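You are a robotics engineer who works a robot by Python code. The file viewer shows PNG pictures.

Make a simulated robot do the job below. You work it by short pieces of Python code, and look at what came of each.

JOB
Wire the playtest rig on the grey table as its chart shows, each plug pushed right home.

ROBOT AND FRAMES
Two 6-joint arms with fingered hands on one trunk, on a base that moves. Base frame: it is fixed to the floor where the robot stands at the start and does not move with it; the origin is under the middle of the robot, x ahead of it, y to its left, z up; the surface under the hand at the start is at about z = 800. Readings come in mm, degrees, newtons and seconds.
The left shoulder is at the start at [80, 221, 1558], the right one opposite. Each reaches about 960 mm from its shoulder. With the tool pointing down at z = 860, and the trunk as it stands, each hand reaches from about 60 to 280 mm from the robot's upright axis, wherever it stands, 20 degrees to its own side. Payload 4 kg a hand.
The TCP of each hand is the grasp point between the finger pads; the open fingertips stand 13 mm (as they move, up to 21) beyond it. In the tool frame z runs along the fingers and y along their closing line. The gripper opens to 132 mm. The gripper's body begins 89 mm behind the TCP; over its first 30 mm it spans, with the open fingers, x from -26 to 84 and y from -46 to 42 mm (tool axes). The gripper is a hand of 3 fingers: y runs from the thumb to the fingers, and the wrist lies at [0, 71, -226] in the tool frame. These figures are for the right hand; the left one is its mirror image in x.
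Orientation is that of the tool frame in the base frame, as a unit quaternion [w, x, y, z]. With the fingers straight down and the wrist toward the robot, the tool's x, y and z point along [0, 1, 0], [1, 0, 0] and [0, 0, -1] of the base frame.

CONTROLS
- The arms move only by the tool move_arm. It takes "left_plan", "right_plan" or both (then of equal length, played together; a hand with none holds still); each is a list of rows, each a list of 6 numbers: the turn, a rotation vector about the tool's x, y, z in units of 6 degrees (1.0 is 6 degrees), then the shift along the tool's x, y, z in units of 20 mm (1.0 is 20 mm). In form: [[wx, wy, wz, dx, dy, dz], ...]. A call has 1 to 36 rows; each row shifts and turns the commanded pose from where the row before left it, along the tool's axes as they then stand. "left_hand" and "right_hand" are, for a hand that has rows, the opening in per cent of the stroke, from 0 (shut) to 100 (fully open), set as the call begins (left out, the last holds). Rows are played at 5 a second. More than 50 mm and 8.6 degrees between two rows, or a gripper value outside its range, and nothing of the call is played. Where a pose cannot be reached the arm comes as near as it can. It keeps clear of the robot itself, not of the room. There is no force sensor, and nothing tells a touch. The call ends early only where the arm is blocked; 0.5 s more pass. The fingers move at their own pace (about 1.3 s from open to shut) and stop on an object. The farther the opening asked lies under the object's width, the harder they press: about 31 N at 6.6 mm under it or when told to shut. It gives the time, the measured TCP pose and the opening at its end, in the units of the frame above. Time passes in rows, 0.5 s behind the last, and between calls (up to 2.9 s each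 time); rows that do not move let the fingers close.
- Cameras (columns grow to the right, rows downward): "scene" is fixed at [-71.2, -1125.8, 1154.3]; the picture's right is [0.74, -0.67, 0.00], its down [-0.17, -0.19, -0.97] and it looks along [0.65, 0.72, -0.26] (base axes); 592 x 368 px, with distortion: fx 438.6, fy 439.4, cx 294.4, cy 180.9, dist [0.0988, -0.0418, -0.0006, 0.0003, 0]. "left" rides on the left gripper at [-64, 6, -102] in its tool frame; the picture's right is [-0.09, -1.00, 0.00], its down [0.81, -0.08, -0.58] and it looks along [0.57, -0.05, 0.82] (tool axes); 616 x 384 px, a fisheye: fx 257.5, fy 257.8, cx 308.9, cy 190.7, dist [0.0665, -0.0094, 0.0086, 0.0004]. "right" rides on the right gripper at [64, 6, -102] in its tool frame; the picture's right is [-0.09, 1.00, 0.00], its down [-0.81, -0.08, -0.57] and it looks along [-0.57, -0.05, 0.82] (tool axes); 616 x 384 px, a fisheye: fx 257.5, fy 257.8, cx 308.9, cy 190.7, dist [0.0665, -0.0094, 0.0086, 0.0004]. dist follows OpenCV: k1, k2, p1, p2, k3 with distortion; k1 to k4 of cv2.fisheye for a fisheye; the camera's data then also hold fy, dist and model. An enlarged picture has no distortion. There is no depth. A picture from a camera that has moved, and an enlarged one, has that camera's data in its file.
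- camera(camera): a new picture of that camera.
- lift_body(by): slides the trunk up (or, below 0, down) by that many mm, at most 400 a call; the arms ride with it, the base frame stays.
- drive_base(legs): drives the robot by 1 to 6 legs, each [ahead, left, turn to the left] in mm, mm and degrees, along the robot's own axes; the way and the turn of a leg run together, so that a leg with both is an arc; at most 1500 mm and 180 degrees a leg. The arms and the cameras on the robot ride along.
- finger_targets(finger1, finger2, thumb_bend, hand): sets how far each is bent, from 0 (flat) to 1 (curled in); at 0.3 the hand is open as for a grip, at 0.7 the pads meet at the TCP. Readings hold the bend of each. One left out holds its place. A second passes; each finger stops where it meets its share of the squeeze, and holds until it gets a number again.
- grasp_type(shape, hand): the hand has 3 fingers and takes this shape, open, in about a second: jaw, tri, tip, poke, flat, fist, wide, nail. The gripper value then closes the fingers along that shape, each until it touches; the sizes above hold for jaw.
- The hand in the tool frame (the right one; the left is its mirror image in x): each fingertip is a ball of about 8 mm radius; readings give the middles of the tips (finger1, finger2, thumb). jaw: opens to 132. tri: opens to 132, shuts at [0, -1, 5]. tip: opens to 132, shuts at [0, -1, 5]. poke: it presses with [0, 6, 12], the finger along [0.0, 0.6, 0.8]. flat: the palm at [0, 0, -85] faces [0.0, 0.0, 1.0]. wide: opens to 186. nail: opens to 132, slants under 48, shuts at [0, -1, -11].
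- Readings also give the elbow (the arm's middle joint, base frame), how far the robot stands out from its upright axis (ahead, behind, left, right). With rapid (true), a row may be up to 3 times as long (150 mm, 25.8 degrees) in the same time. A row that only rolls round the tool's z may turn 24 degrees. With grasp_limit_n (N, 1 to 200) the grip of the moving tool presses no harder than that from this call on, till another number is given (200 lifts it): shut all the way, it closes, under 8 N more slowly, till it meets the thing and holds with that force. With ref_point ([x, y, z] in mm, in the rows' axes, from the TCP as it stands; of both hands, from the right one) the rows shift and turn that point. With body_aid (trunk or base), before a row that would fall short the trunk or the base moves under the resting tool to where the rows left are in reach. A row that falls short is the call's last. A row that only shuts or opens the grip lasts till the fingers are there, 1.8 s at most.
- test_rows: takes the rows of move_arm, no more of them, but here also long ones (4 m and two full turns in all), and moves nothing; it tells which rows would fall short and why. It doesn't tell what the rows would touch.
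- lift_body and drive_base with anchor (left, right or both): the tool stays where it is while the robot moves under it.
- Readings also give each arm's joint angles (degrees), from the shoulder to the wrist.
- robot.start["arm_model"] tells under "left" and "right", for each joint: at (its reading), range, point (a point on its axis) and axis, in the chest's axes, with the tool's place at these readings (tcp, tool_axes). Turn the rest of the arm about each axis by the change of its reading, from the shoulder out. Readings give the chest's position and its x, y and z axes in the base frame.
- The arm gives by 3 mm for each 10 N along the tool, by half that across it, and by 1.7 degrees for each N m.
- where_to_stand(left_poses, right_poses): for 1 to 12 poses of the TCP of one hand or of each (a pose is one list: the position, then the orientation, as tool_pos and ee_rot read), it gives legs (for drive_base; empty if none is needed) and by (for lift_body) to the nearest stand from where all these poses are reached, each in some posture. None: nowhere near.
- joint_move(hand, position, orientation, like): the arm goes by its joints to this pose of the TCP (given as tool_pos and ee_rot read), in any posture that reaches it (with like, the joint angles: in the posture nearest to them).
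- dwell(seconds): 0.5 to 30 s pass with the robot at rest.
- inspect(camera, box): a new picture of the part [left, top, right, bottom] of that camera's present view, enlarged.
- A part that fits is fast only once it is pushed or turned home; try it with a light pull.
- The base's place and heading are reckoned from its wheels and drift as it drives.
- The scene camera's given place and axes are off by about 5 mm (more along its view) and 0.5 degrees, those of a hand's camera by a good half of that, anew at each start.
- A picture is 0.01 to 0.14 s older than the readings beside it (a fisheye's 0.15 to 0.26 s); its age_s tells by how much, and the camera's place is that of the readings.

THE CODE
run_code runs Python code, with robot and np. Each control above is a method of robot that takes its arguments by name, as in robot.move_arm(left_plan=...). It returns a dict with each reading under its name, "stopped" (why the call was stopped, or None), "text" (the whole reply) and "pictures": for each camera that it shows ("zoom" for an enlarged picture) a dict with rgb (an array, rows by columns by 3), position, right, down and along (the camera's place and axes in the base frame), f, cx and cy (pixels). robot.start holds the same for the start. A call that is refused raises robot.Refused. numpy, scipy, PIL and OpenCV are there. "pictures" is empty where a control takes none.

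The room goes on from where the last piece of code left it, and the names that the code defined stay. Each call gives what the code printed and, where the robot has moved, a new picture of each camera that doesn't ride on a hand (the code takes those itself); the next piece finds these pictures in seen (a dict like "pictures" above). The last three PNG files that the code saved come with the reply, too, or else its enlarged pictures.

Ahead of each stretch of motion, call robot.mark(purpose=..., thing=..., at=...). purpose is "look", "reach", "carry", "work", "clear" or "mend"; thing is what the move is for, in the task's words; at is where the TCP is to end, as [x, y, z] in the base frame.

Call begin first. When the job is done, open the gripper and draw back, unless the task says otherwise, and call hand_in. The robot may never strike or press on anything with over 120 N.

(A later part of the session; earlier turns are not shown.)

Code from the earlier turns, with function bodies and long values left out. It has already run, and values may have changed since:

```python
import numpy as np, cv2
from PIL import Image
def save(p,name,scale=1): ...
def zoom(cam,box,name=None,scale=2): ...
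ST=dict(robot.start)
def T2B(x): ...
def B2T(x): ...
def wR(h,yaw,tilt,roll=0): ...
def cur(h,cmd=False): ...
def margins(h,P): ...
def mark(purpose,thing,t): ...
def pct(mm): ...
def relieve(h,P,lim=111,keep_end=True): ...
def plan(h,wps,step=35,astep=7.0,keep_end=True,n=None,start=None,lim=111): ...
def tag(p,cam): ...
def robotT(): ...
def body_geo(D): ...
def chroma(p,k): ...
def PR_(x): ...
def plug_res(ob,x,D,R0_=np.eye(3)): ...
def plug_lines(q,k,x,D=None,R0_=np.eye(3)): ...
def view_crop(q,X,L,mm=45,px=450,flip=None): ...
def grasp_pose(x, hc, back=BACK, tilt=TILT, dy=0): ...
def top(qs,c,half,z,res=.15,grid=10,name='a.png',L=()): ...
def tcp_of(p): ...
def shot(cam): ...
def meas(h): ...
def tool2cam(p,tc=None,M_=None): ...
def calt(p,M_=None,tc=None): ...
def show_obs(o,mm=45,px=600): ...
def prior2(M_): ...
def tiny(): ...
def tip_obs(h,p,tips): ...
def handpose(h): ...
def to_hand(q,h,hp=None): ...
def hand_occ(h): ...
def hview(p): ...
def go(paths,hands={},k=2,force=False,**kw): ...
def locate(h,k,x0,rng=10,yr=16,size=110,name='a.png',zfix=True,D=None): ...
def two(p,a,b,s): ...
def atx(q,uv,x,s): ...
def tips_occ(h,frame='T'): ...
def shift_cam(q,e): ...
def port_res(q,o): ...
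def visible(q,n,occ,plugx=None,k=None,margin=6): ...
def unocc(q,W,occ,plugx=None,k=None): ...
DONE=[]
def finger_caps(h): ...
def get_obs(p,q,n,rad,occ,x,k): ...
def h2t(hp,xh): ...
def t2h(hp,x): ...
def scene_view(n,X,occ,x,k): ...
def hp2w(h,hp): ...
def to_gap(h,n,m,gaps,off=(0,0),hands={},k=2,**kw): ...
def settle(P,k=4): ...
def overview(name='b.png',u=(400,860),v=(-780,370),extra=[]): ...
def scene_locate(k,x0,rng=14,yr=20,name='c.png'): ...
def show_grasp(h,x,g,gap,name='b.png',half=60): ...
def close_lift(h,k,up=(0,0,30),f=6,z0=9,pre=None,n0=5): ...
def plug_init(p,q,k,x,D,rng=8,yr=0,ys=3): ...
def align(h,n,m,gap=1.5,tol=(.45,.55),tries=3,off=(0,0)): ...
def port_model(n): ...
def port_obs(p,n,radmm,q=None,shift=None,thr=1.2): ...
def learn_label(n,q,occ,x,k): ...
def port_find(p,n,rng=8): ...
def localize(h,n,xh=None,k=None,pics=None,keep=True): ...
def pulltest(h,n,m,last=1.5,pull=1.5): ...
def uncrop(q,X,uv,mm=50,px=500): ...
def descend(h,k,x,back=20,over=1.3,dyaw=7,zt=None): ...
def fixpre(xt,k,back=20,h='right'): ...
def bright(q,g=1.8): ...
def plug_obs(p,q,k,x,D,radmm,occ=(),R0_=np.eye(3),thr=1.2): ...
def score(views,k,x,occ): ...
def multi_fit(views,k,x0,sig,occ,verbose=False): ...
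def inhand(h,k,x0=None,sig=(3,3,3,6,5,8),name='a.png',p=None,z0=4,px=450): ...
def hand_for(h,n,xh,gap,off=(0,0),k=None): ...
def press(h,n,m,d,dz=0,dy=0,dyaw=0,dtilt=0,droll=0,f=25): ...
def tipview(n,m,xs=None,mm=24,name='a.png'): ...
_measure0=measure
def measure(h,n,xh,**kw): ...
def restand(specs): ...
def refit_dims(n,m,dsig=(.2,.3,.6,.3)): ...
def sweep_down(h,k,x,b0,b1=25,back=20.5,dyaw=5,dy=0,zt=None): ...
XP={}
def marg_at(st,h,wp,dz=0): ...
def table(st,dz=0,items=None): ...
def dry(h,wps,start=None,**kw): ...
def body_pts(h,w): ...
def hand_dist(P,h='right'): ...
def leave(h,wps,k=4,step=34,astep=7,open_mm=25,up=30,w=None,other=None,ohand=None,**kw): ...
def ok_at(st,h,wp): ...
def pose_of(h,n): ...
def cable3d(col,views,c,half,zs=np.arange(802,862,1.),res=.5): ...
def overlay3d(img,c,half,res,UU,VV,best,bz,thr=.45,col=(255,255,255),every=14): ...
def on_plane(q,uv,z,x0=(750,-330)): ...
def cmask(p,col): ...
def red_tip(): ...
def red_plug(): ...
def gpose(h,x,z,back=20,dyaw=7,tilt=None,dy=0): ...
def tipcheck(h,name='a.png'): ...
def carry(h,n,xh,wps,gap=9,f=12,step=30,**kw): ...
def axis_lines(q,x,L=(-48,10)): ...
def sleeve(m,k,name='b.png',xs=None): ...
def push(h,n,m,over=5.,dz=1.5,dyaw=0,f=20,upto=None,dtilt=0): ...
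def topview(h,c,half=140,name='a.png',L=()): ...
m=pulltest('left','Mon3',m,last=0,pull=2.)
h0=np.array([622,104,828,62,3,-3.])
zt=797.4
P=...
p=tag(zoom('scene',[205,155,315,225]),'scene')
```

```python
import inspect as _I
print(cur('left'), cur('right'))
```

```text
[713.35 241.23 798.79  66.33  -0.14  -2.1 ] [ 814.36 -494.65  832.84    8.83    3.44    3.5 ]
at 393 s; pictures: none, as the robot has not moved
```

```python
ps=overview('b.png',u=(450,860),v=(-100,380))
p=shot('left');save(p,'a.png',2)
save(ps[0],'c.png',2)
print(ST['left_fingertips'],ST.get('left_opening'))
print([k for k in ST.keys()])
```

```text
[[-12.7, 1.8, -11.6], [12.2, 1.8, -12.1], [-0.3, -0.3, -14.5]] None
['stopped', 'text', 'time_s', 'left_tool_pos', 'left_ee_rot', 'left_finger_gap', 'left_shape', 'left_bend', 'left_fingertips', 'left_joint angles', 'left_elbow', 'right_tool_pos', 'right_ee_rot', 'right_finger_gap', 'right_shape', 'right_bend', 'right_fingertips', 'right_joint angles', 'right_elbow', 'trunk travel left (down, up)', 'robot x, y, heading', 'stands out', 'chest position', 'chest axes', 'pictures', 'arm_model', "left joints allow a turn about the tool's z of", "right joints allow a turn about the tool's z of", 'right hand out of reach, approached as far as the arm can']
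at 395 s; pictures: b.png, a.png, c.png
```

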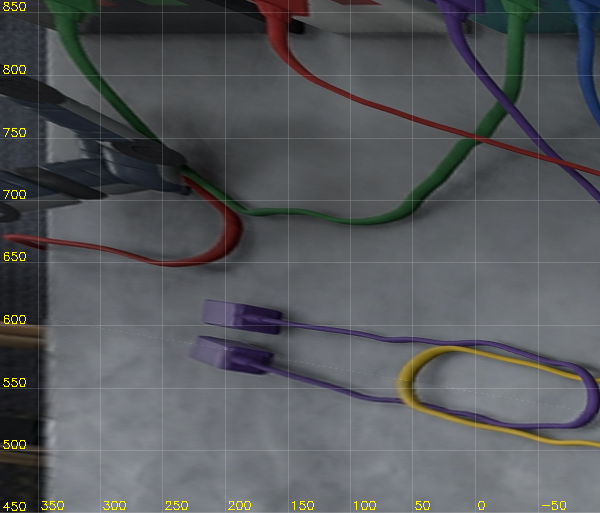

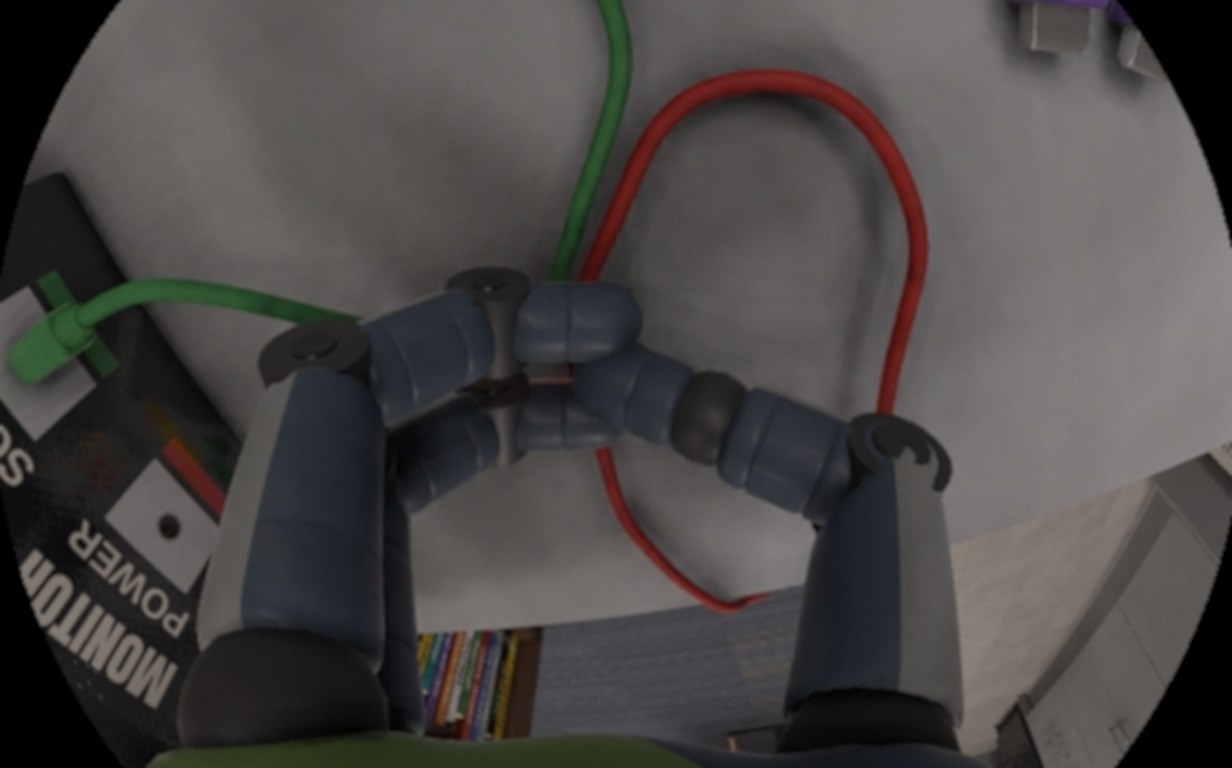

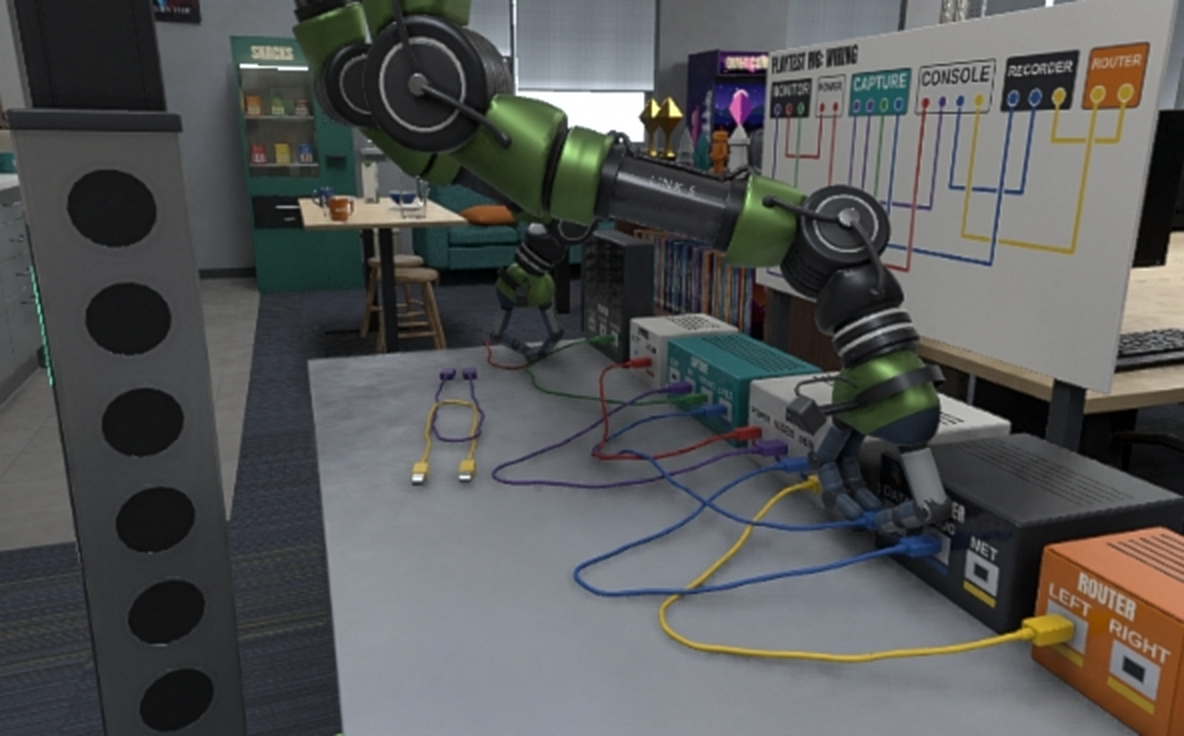

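```python
pz=zoom('left',[230,110,370,250]);
im=np.clip((pz['rgb']/255.)**0.6*255*1.2,0,255).astype(np.uint8);Image.fromarray(im).resize((1000,int(1000*im.shape[0]/im.shape[1])),Image.LANCZOS).save('a.png')
pz2=zoom('scene',[230,150,300,195])
im=np.clip((pz2['rgb']/255.)**0.7*255*1.2,0,255).astype(np.uint8);Image.fromarray(im).resize((1200,int(1200*im.shape[0]/im.shape[1])),Image.LANCZOS).save('b.png')
p=shot('right');save(p,'c.png',2)
print(ST['left_bend'],ST['left_finger_gap'])
```

```text
[0.77, 0.77, 0.63] 0.0
at 398 s; pictures: a.png, b.png, c.png
```

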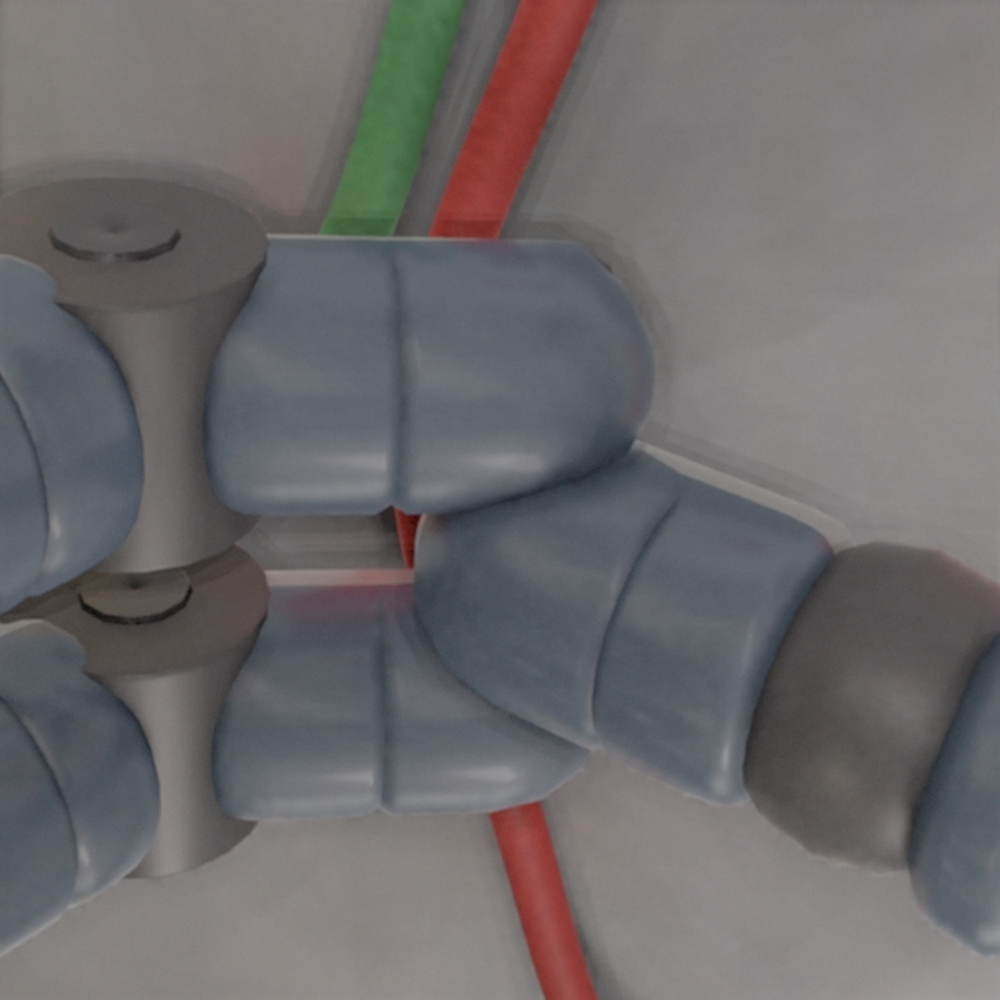

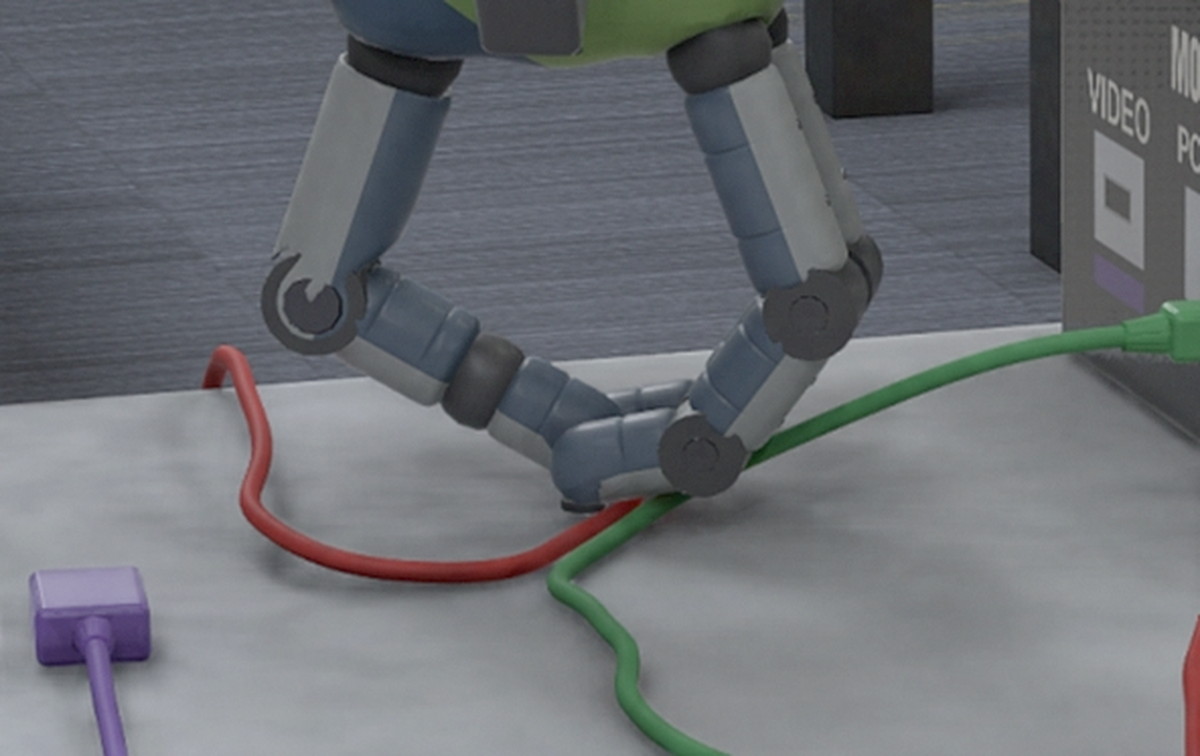

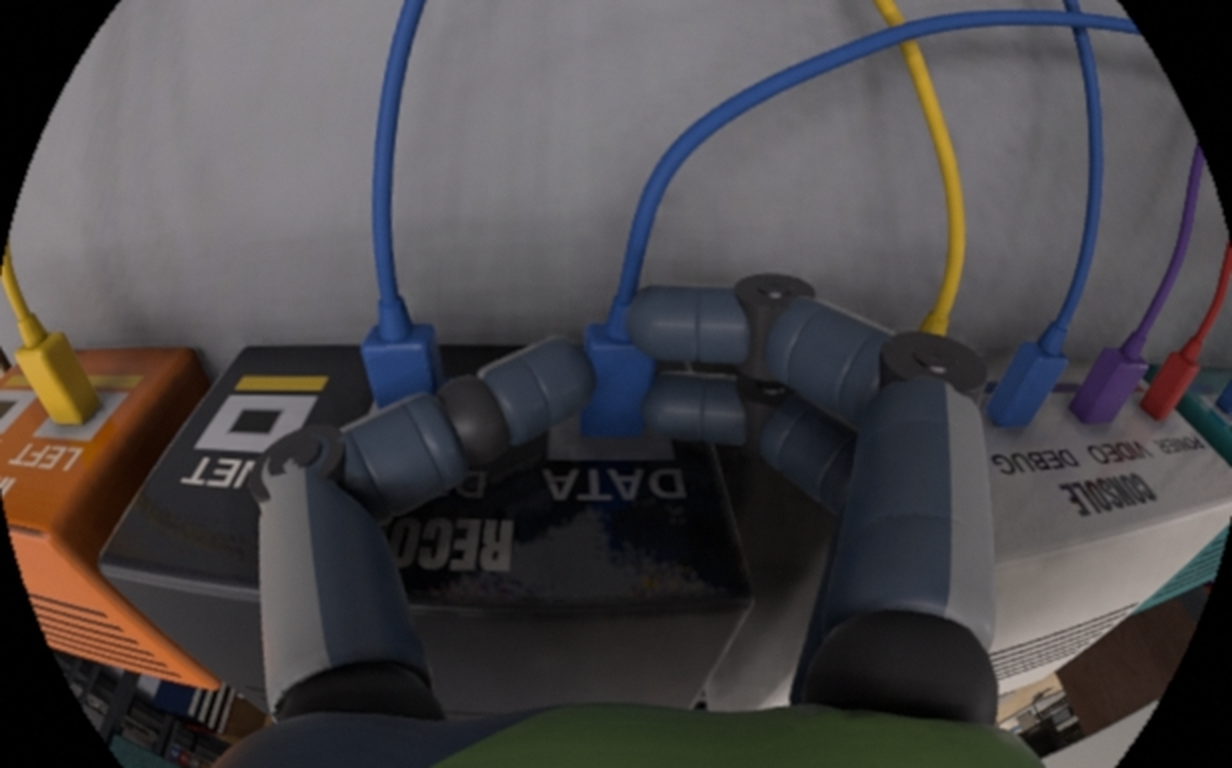

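```python
h='left';s0=cur(h,True);print(s0)
zc=s0[2]
wps=[[694,234,zc,68,0,-2.3],[672,212,zc-.3,72,0,-2.3],[661,180,zc-.4,75,0,-2.3],[658,155,zc-.4,76,0,-2.3]]
P=plan(h,wps,step=12,astep=4)
P[:,2]=np.minimum(P[:,2],zc);P[:,2]=np.maximum(P[:,2],zc-.4)
print(P.round(1))
mark('mend','red cable',P[-1])
go({h:P},{h:pct(25)},k=2)
print(ST['left_fingertips'])
p=shot('left');save(bright(p,1.4),'a.png',2)
pz2=zoom('scene',[200,150,310,215])
im=np.clip((pz2['rgb']/255.)**0.7*255*1.2,0,255).astype(np.uint8);Image.fromarray(im).resize((1200,int(1200*im.shape[0]/im.shape[1])),Image.LANCZOS).save('b.png')
```

```text
[714.  240.  797.4  66.   -0.   -2.3]
left 11 rows; margins [16, 15, 14, 13, 12, 11, 11, 10, 9, 9, 9, 9]
[[713.4 241.2 797.4  66.3  -0.1  -2.1]
 [707.2 239.7 797.4  66.7  -0.1  -2.2]
 [696.6 235.4 797.4  67.7  -0.   -2.3]
 [686.9 229.1 797.3  69.    0.   -2.3]
 [678.5 221.1 797.2  70.6   0.   -2.3]
 [671.9 211.7 797.1  72.    0.   -2.3]
 [667.  201.3 797.   73.3   0.   -2.3]
 [663.4 190.3 797.   74.3   0.   -2.3]
 [660.8 179.1 797.   75.1   0.   -2.3]
 [659.1 167.7 797.   75.6   0.   -2.3]
 [658.2 159.  797.   75.9   0.   -2.3]
 [658.  155.  797.   76.    0.   -2.3]]
left t=401.2 [658.5  153.86 797.25  75.93   0.18  -2.22] gap 24.5 q [ -16.    3.   66.   -8. -106.  -11.] chestz 1557.8
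[[-11.9, 19.4, -11.8], [12.0, 19.9, -11.0], [-0.6, -20.0, -12.2]]
at 401 s; pictures: scene, a.png, b.png
```

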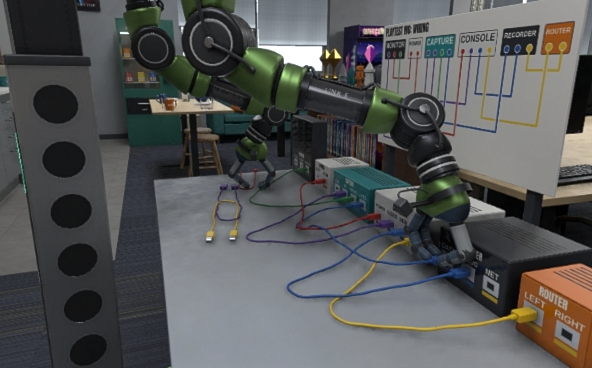

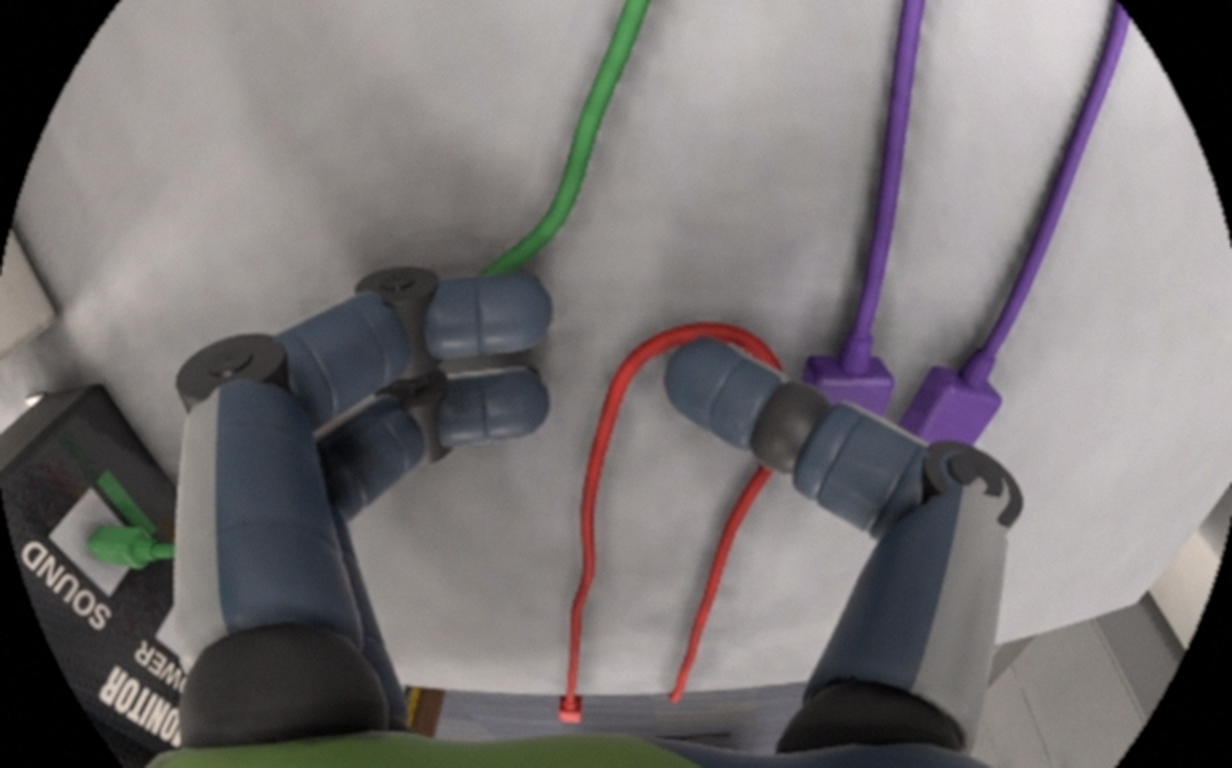

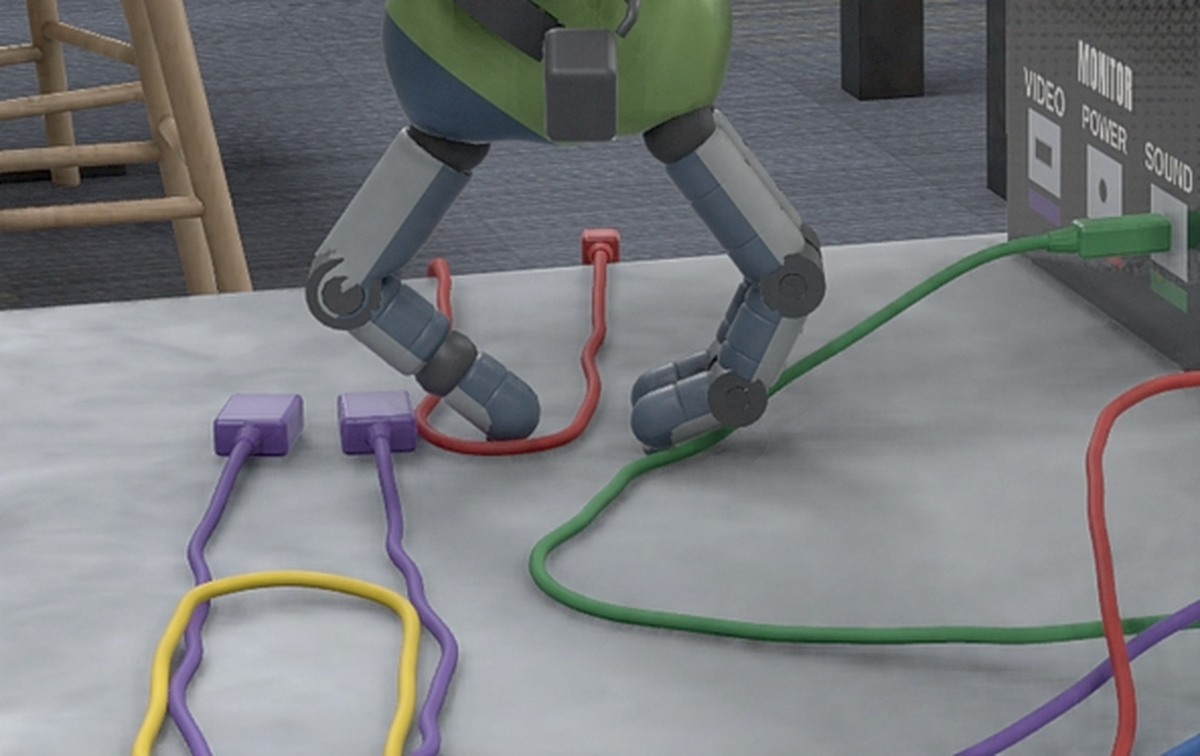

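```python
h='left';s0=cur(h,True)
tl=np.array(ST['left_fingertips'][2])
Rtab=lambda yw,ti,ro: np.array([B2T(T2B([0,0,0])+wR(h,yw,ti,ro)[:,i])-B2T(T2B([0,0,0])) for i in range(3)]).T
th0=s0[:3]+Rtab(*s0[3:])@tl;print('thumb',th0)
def atthumb(th,yw,ro): return np.r_[np.array(th)-Rtab(yw,0,ro)@tl,yw,0,ro]
vs=np.linspace(th0[1],58,10)
P=np.array([atthumb([th0[0]+min(i,3)*.7,v,th0[2]+.2*min(i,1)],76-i*.6,max(-12.5,-2.3-i*5.1)) for i,v in enumerate(vs)])
P=np.vstack([P[0],atthumb(th0+[0,-3,.2],76,-7),atthumb(th0+[0.3,-9,.2],75.6,-11),P[2:]])
for f in (0,1):
    fl=np.array(ST['left_fingertips'][f]);print([(p[:3]+Rtab(*p[3:])@fl).round(1) for p in P[[0,1,2,3,-1]]])
print(P.round(1),[round(x[1]) for x in margins(h,P)])
mark('mend','red cable',P[-1])
go({h:P},k=2)
print(ST['left_fingertips'])
p=shot('left');save(bright(p,1.4),'a.png',2)
pz2=zoom('scene',[200,150,310,215])
im=np.clip((pz2['rgb']/255.)**0.7*255*1.2,0,255).astype(np.uint8);Image.fromarray(im).resize((1200,int(1200*im.shape[0]/im.shape[1])),Image.LANCZOS).save('b.png')
```

```text
thumb [637.99 159.37 808.39]
[array([673.5, 138.9, 809.6]), array([673.2, 135.9, 813. ]), array([673. , 129.8, 815.7]), array([673.6, 115.8, 816.7]), array([672.7,  34.5, 816.7])]
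[array([679.8, 161.9, 808.8]), array([679.6, 159. , 812.3]), array([679.6, 152.8, 815. ]), array([680.5, 138.7, 816.1]), array([681.3,  56.9, 816.1])]
[[658.  155.  797.   76.    0.   -2.3]
 [658.8 151.8 798.9  76.    0.   -7. ]
 [659.7 145.5 800.4  75.6   0.  -11. ]
 [660.9 131.6 801.   74.8   0.  -12.5]
 [661.6 120.1 801.   74.2   0.  -12.5]
 [661.5 108.6 801.   73.6   0.  -12.5]
 [661.5  97.1 801.   73.    0.  -12.5]
 [661.4  85.7 801.   72.4   0.  -12.5]
 [661.3  74.2 801.   71.8   0.  -12.5]
 [661.3  62.7 801.   71.2   0.  -12.5]
 [661.2  51.2 801.   70.6   0.  -12.5]] [9, 12, 15, 16, 16, 16, 16, 16, 16, 16, 16]
left t=403.8 [659.86  50.15 802.43  70.62   0.35 -12.25] gap 24.9 q [-33.  -1.  73.  -0. -99.  -0.] chestz 1557.8
[[-11.9, 19.4, -11.8], [12.0, 19.9, -11.0], [-0.4, -21.8, -12.3]]
at 404 s; pictures: scene, a.png, b.png
```

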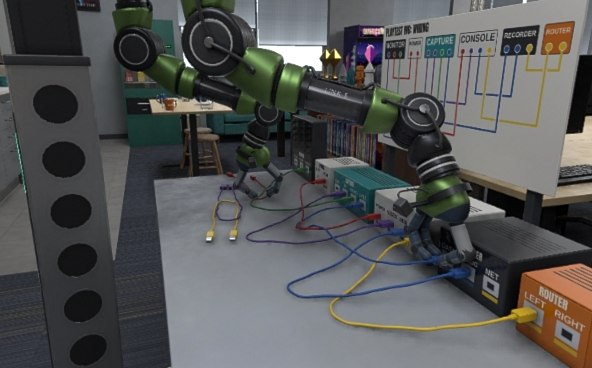

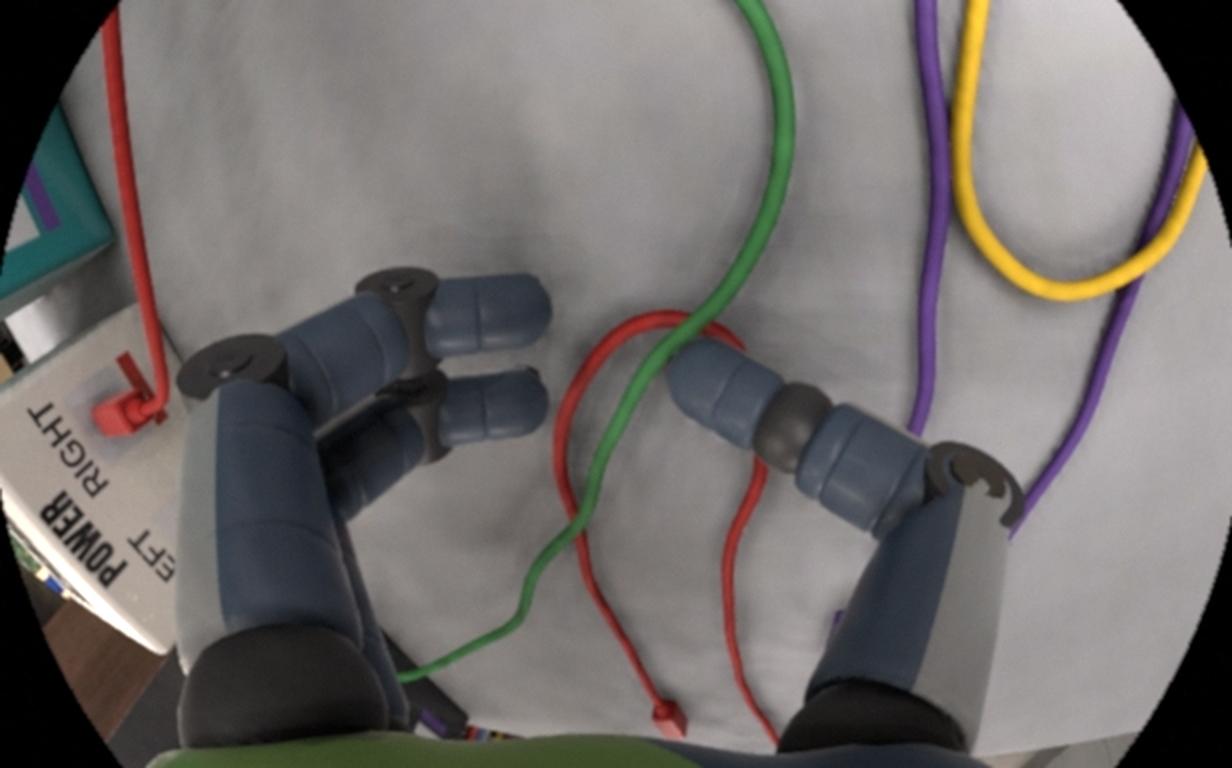

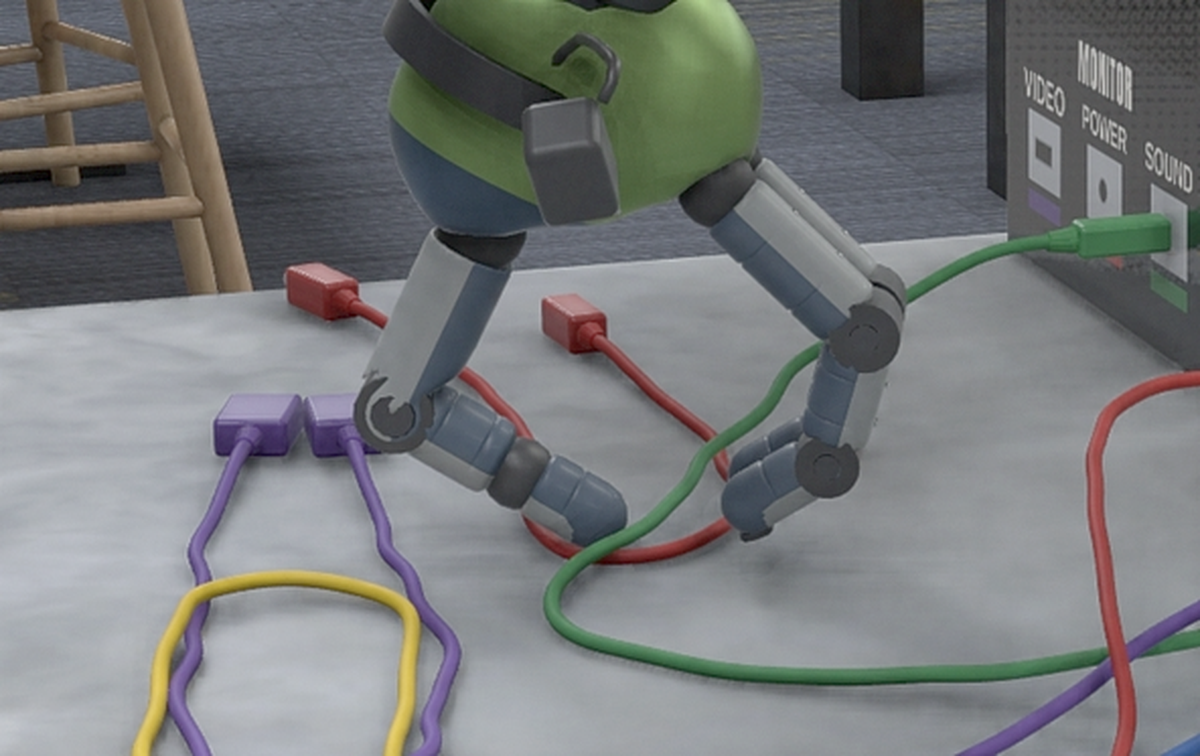

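```python
ps=overview('b.png',u=(450,860),v=(-100,380))
topview('left',(660,230),140,'a.png')
```

```text
at 404 s; pictures: b.png, a.png
```

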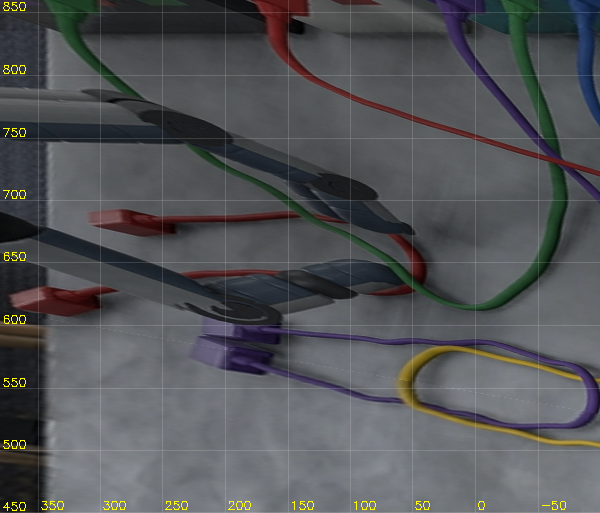

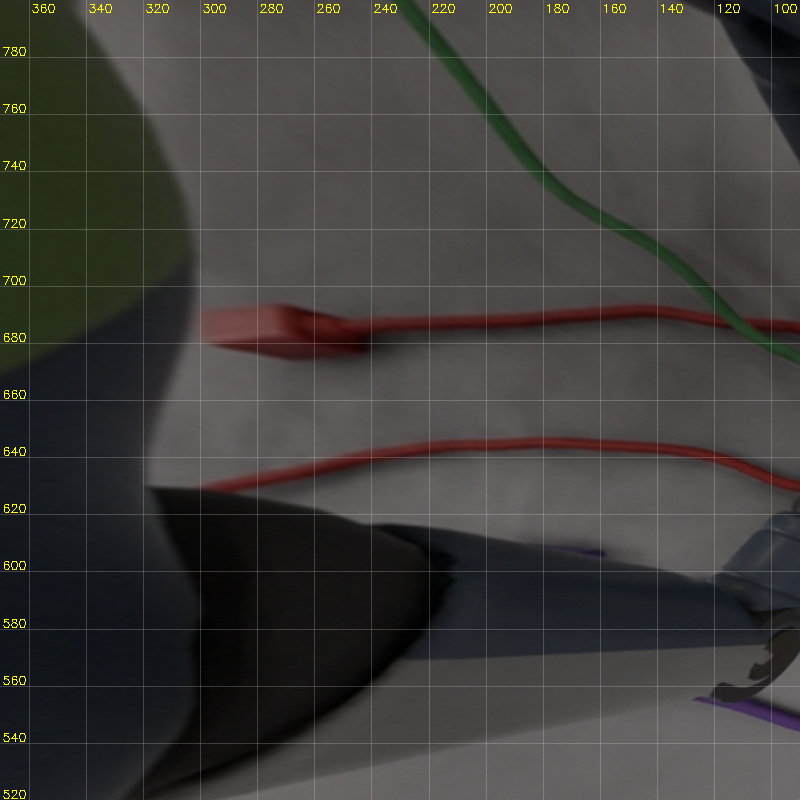

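```python
xa=scene_locate('R',[618,335,105],name='a.png');xb=scene_locate('R',[684,275,92],name='c.png')
print(xa,xb)
st=robotT();print(st,ST['trunk travel left (down, up)'])
GTILT=0
for nm,x in(('a',xa),('b',xb)):
  for dz in (0,-40,-80,40):
    for ro in (2.3,6):
        GROLL=ro;g=gpose('left',x,798,18.7,3.5);print(nm,dz,ro,g.round(0),[np.round(a,0) for a in marg_at(st,'left',g,dz)])
GROLL=2.3
for nm,x in(('a',xa),('b',xb)):
    g=gpose('right',x,798,18.7,3.5);print('right',nm,[np.round(a,0) for a in marg_at(st,'right',g,0)])
```

```text
R x [613.01 334.91 806.47 105.38  -0.06   0.4 ] sd [0.24 1.25 0.29 1.23 0.49 0.85]  [] [] [(44, 0.1)]
R x [677.76 273.88 806.45  94.85  -0.32   0.21] sd [0.28 1.21 0.29 0.53 0.43 0.85]  [] [] [(47, 0.13)]
[613.01 334.91 806.47 105.38  -0.06   0.4 ] [677.76 273.88 806.45  94.85  -0.32   0.21]
[330.17 -79.99  13.78] [-811.0, 29.0]
a 0 2.3 [618. 317. 798. 102.   0.  -2.] [array([  15.,    4.,   65.,  -10., -105.,  -16.]), np.float64(10.0), np.float64(538.0), np.float64(647.0)]
a 0 6 [618. 317. 798. 102.   0.  -6.] [array([  15.,    2.,   68.,  -10., -103.,  -17.]), np.float64(12.0), np.float64(526.0), np.float64(636.0)]
a -40 2.3 [618. 317. 798. 102.   0.  -2.] [array([  15.,    1.,   75.,  -11., -113.,  -18.]), np.float64(2.0), np.float64(538.0), np.float64(615.0)]
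a -40 6 [618. 317. 798. 102.   0.  -6.] [array([  15.,   -1.,   79.,  -10., -110.,  -18.]), np.float64(5.0), np.float64(526.0), np.float64(603.0)]
a -80 2.3 [618. 317. 798. 102.   0.  -2.] [array([  15.,   -0.,   84.,  -12., -120.,  -19.]), np.float64(-5.0), np.float64(538.0), np.float64(583.0)]
a -80 6 [618. 317. 798. 102.   0.  -6.] [array([  15.,   -3.,   87.,  -11., -117.,  -19.]), np.float64(-2.0), np.float64(526.0), np.float64(572.0)]
a 40 2.3 [618. 317. 798. 102.   0.  -2.] [array([ 15.,   9.,  51., -10., -96., -14.]), np.float64(19.0), np.float64(538.0), np.float64(680.0)]
a 40 6 [618. 317. 798. 102.   0.  -6.] [array([ 15.,   6.,  56., -10., -94., -15.]), np.float64(21.0), np.float64(526.0), np.float64(669.0)]
b 0 2.3 [679. 255. 798.  91.   0.  -2.] [array([   1.,   10.,   57.,   -9., -104.,  -13.]), np.float64(11.0), np.float64(531.0), np.float64(665.0)]
b 0 6 [679. 255. 798.  91.   0.  -6.] [array([   2.,    7.,   62.,   -8., -102.,  -14.]), np.float64(13.0), np.float64(520.0), np.float64(654.0)]
b -40 2.3 [679. 255. 798.  91.   0.  -2.] [array([   1.,    7.,   69.,   -9., -112.,  -14.]), np.float64(3.0), np.float64(531.0), np.float64(634.0)]
b -40 6 [679. 255. 798.  91.   0.  -6.] [array([   2.,    4.,   73.,   -8., -110.,  -15.]), np.float64(5.0), np.float64(520.0), np.float64(622.0)]
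b -80 2.3 [679. 255. 798.  91.   0.  -2.] [array([   1.,    5.,   78.,  -10., -120.,  -16.]), np.float64(-5.0), np.float64(531.0), np.float64(604.0)]
b -80 6 [679. 255. 798.  91.   0.  -6.] [array([   2.,    2.,   82.,   -9., -117.,  -16.]), np.float64(-2.0), np.float64(520.0), np.float64(592.0)]
b 40 2.3 [679. 255. 798.  91.   0.  -2.] [array([  1.,  16.,  41.,  -8., -94., -12.]), np.float64(21.0), np.float64(531.0), np.float64(698.0)]
b 40 6 [679. 255. 798.  91.   0.  -6.] [array([  2.,  12.,  48.,  -8., -93., -12.]), np.float64(22.0), np.float64(520.0), np.float64(687.0)]
right a [array([0., 0., 0., 0., 0., 0.]), np.float64(-66.0), np.float64(441.0), np.float64(786.0)]
right b [array([0., 0., 0., 0., 0., 0.]), np.float64(-41.0), np.float64(435.0), np.float64(761.0)]
at 404 s; pictures: a.png, c.png
```

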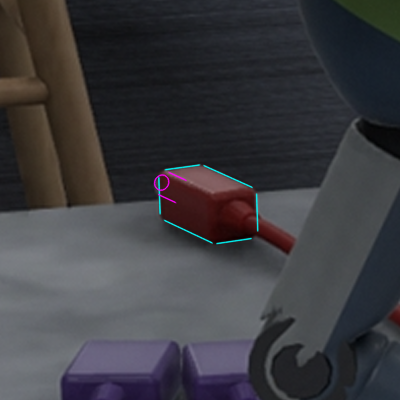

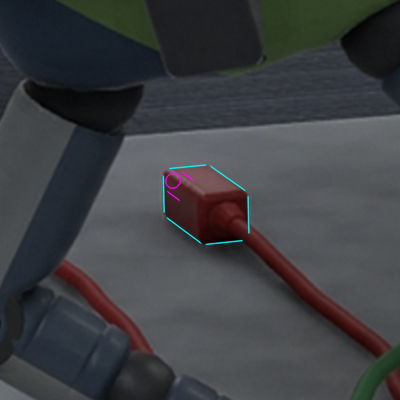

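```python
XP['R1a']=xa;XP['R1b']=xb
GTILT=0;GROLL=2.3
h='left';s0=cur(h,True);g=gpose(h,xa,826,18.7,3.5)
PLl=plan(h,[s0+[0,3,14,0,0,2],[652,100,835,78,0,-6],[630,230,838,93,0,-3],g],step=34)
wr=[[750,-480,875,5,0,0],[715,-360,885,15,0,0],[680,-250,885,35,0,0]]
print(dry('right',[cur('right',True)+[-16,0,40,0,0,0]]+wr))
mark('reach','red plug',g)
leave('right',wr,open_mm=29.8,w=15.75,other={'left':PLl},ohand={'left':pct(21.7)})
x,im=locate('left','R',xa,6,8);print(x)
show_grasp('left',x,gpose('left',x,798,18.7,3.5),21.7)
```

```text
left 10 rows; margins [15, 10, 5, 4, 4, 4, 4, 4, 4, 4, 4]
every row is in reach
right fingertips at the last pose, as now bent (base frame): [[508.0, -499.0, 898.0], [531.0, -492.0, 896.0], [524.0, -520.0, 899.0]]
right 12 rows; margins [59, 57, 53, 50, 48, 46, 45, 43, 41, 40, 39, 39, 38]
right t=410.0 [ 680.28 -250.82  886.52   34.83    0.1    -0.08] gap 29.4 q [-11. -27. 107. -41. -76. -92.] chestz 1558.0
left t=410.0 [619.87 318.31 823.34 101.64  -0.53  -2.61] gap 20.9 q [  15.    2.   72.  -10. -110.  -18.] chestz 1558.0
R x [618.52 332.42 805.94  98.82  -0.71  -0.32] sd [0.04 0.11 0.23 0.07 0.78 0.35]  [] [] [(66, 0.12)]
[618.52 332.42 805.94  98.82  -0.71  -0.32]
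at 410 s; pictures: scene, a.png, b.png
```

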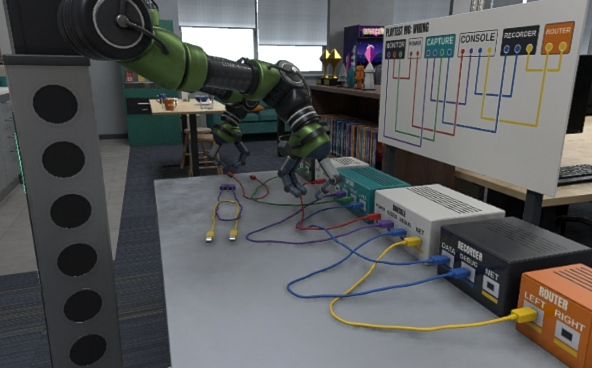

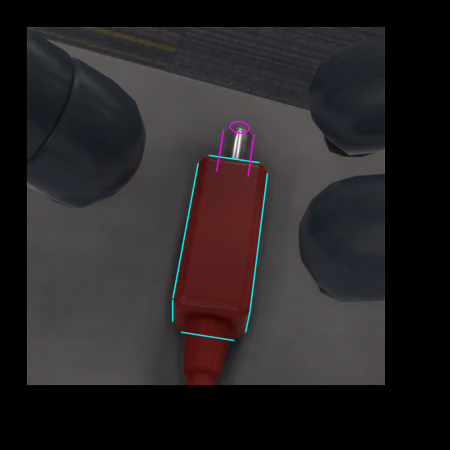

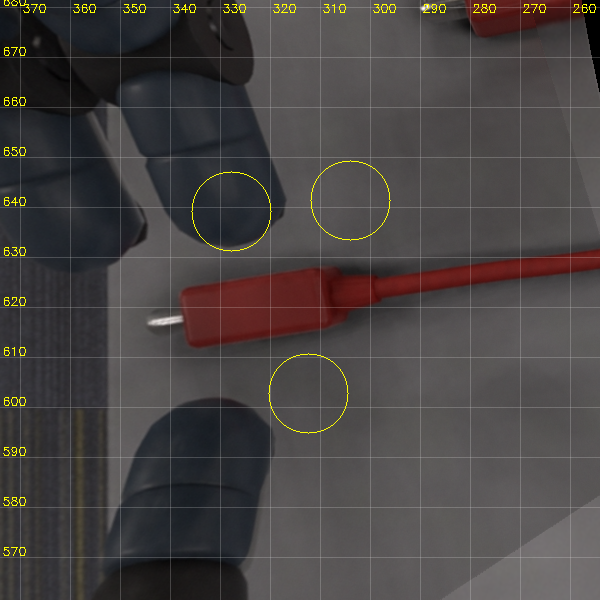

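```python
h='left';xa=x
xt=descend(h,'R',xa,18.7,over=1.0,dyaw=3.5,zt=800.4);print(xt)
```

```text
left 4 rows; margins [5, 6, 8, 9, 10]
left t=411.9 [621.87 312.22 797.21  95.48   0.15  -2.11] gap 22.4 q [  13.    4.   65.  -13. -104.  -20.] chestz 1559.1
[58] [19.96  0.48  8.34  3.4  -1.36  2.02]
table in hand 2.4876976289539563 [[-11.7, 19.4, -11.1], [12.4, 19.1, -11.3], [0.8, -19.1, -12.8]]
[19.96  0.48  8.34  3.4  -1.36  2.02]
at 412 s; pictures: scene, c.png
```

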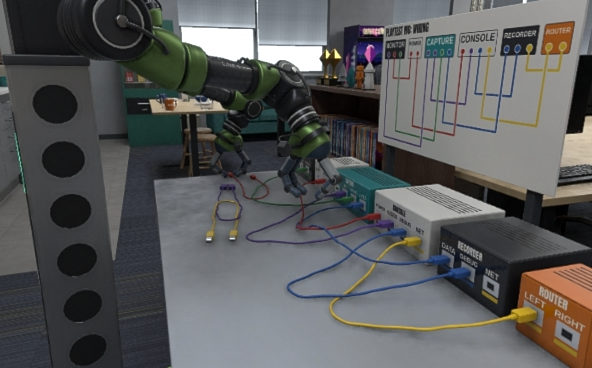

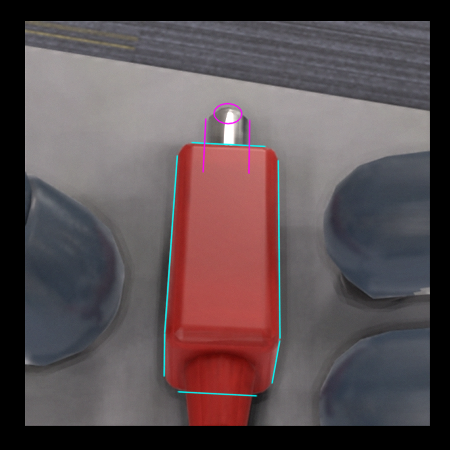

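```python
xh=close_lift('left','R',up=(6,-14,30),f=6,z0=8.5);print(xh)
p=shot('left');save(bright(p,1.4),'b.png',2)
```

```text
left t=415.1 [628.09 297.4  824.66  95.38   0.19  -2.32] gap 9.1 q [  10.    1.   73.  -12. -110.  -19.] chestz 1558.2
[[-12.9, 11.2, -10.6], [12.0, 11.8, -10.6], [-0.5, -12.7, -12.8]]
[28, 28, 26, 23, 23, 22, 22] [19.23  1.65  9.61  6.2  -3.47  1.12]
[19.23  1.65  9.61  6.2  -3.47  1.12]
at 415 s; pictures: scene, a.png, b.png
```

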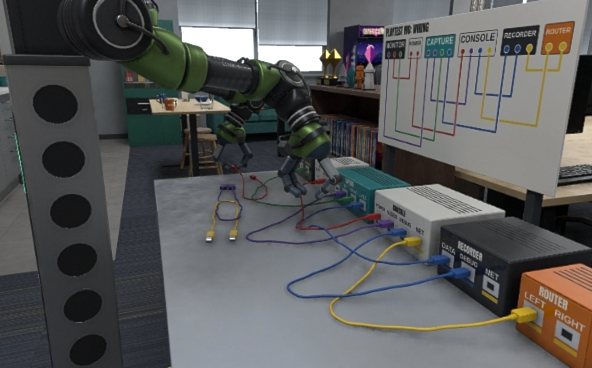

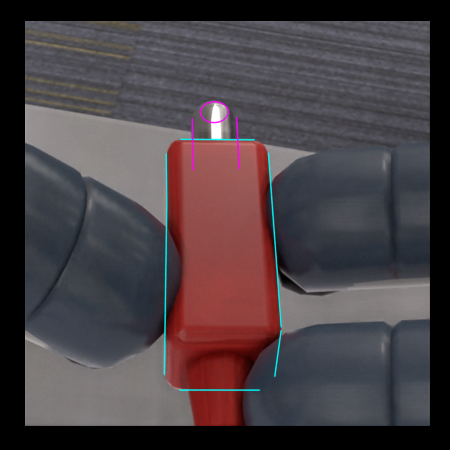

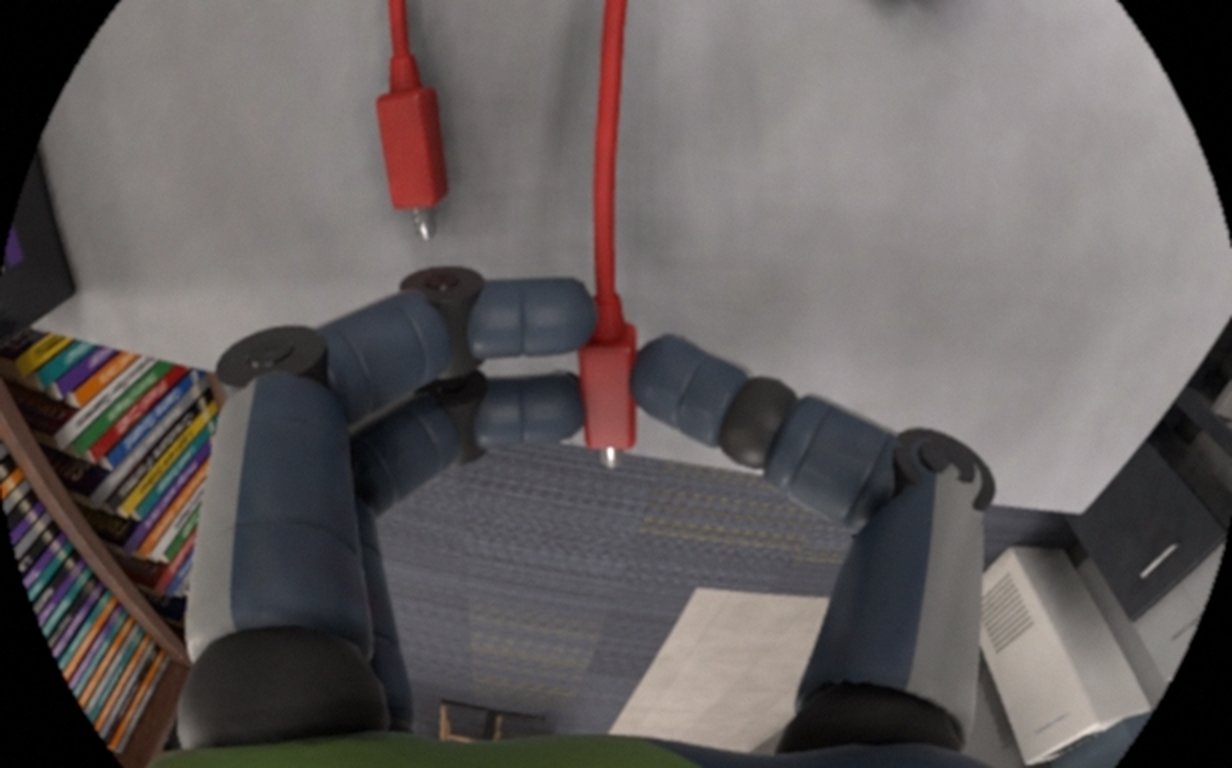

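```python
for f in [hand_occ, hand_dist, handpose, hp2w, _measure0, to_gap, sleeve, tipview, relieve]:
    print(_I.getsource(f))
print(hand_occ('left'))
```

```text
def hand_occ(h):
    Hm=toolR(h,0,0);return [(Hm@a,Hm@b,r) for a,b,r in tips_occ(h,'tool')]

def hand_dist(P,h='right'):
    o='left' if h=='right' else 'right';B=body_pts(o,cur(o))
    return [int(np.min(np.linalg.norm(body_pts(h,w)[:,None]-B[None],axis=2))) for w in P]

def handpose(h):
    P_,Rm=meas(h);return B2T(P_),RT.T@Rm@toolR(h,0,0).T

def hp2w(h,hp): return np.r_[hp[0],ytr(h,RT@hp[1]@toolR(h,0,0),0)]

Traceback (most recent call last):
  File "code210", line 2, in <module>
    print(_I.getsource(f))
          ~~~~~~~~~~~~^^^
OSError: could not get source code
at 415 s; pictures: none, as the robot has not moved
```

```python
for a,b,r in hand_occ('left'): print(a.round(1),b.round(1),r)
for ro in (0,-3,-5):
    ANG=np.array([0,0,ro],float);print(ro,hand_for('left','Pow1',xh,-10).round(1))
```

```text
[-12.9 -11.2  10.6] [-12.9 -32.2  20.6] 8.6
[ 12.  -11.8  10.6] [ 12.  -32.8  20.6] 8.6
[-0.5 12.7 12.8] [-0.5 33.7 22.8] 8.6
0 [814.6  89.  829.4  -6.1   3.6  -0.7]
-3 [814.6  88.4 829.4  -6.1   3.9  -3.7]
-5 [814.6  88.  829.4  -6.1   4.1  -5.7]
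at 415 s; pictures: none, as the robot has not moved
```

```python
h='left';ANG=np.array([0,0,-3.5]);KEEP=True
m=carry(h,'Pow1',xh,[[655,250,905,82,4,-3],[700,175,935,50,6,-4],[740,110,900,15,5,-4]],gap=11,f=9,k=4)
print(m['rel'])
ps=overview('c.png',u=(450,860),v=(-100,380))
```

```text
left 20 rows; margins [5, 5, 4, 4, 4, 4, 4, 4, 4, 4, 4, 4, 4, 7, 11, 16, 21, 27, 33, 36, 37]
left t=420.3 [794.71  88.05 830.64  -5.87   4.    -4.16] gap 8.2 q [-30.  12.  60. -37. -79. -69.] chestz 1559.2
loc [-1.58  0.98  0.81  0.1   0.26 -0.04] sd [0.06 0.03 0.06] [('Pow1', 41, 0.25), ('Mon2', 30, 0.2), ('Mon3', 12, 0.37), ('Pow1', 29, 0.19), ('Pow2', 25, 0.39), ('Cap2', 17, 0.21)]
label points 50
R x [813.17  89.63 841.33   1.65   1.2   -4.02] sd [0.21 0.03 0.26 0.14 0.99 0.31]  [] [] [(27, 0.38), (3, 0.49)]
tip-port (hand cam only) [-11.28   0.99   2.15] [ 0.67 -0.46 -3.14]  both [-10.07   1.17   1.41] [ 1.65  1.2  -4.02] FRONT GAP 20.06
in hand [20.49  1.94  8.69  7.43 -1.98  0.52] gap 8.2 hand [-5.89  3.74 -4.09]
[-10.07   1.17   1.41]
at 420 s; pictures: scene, a.png, c.png
```

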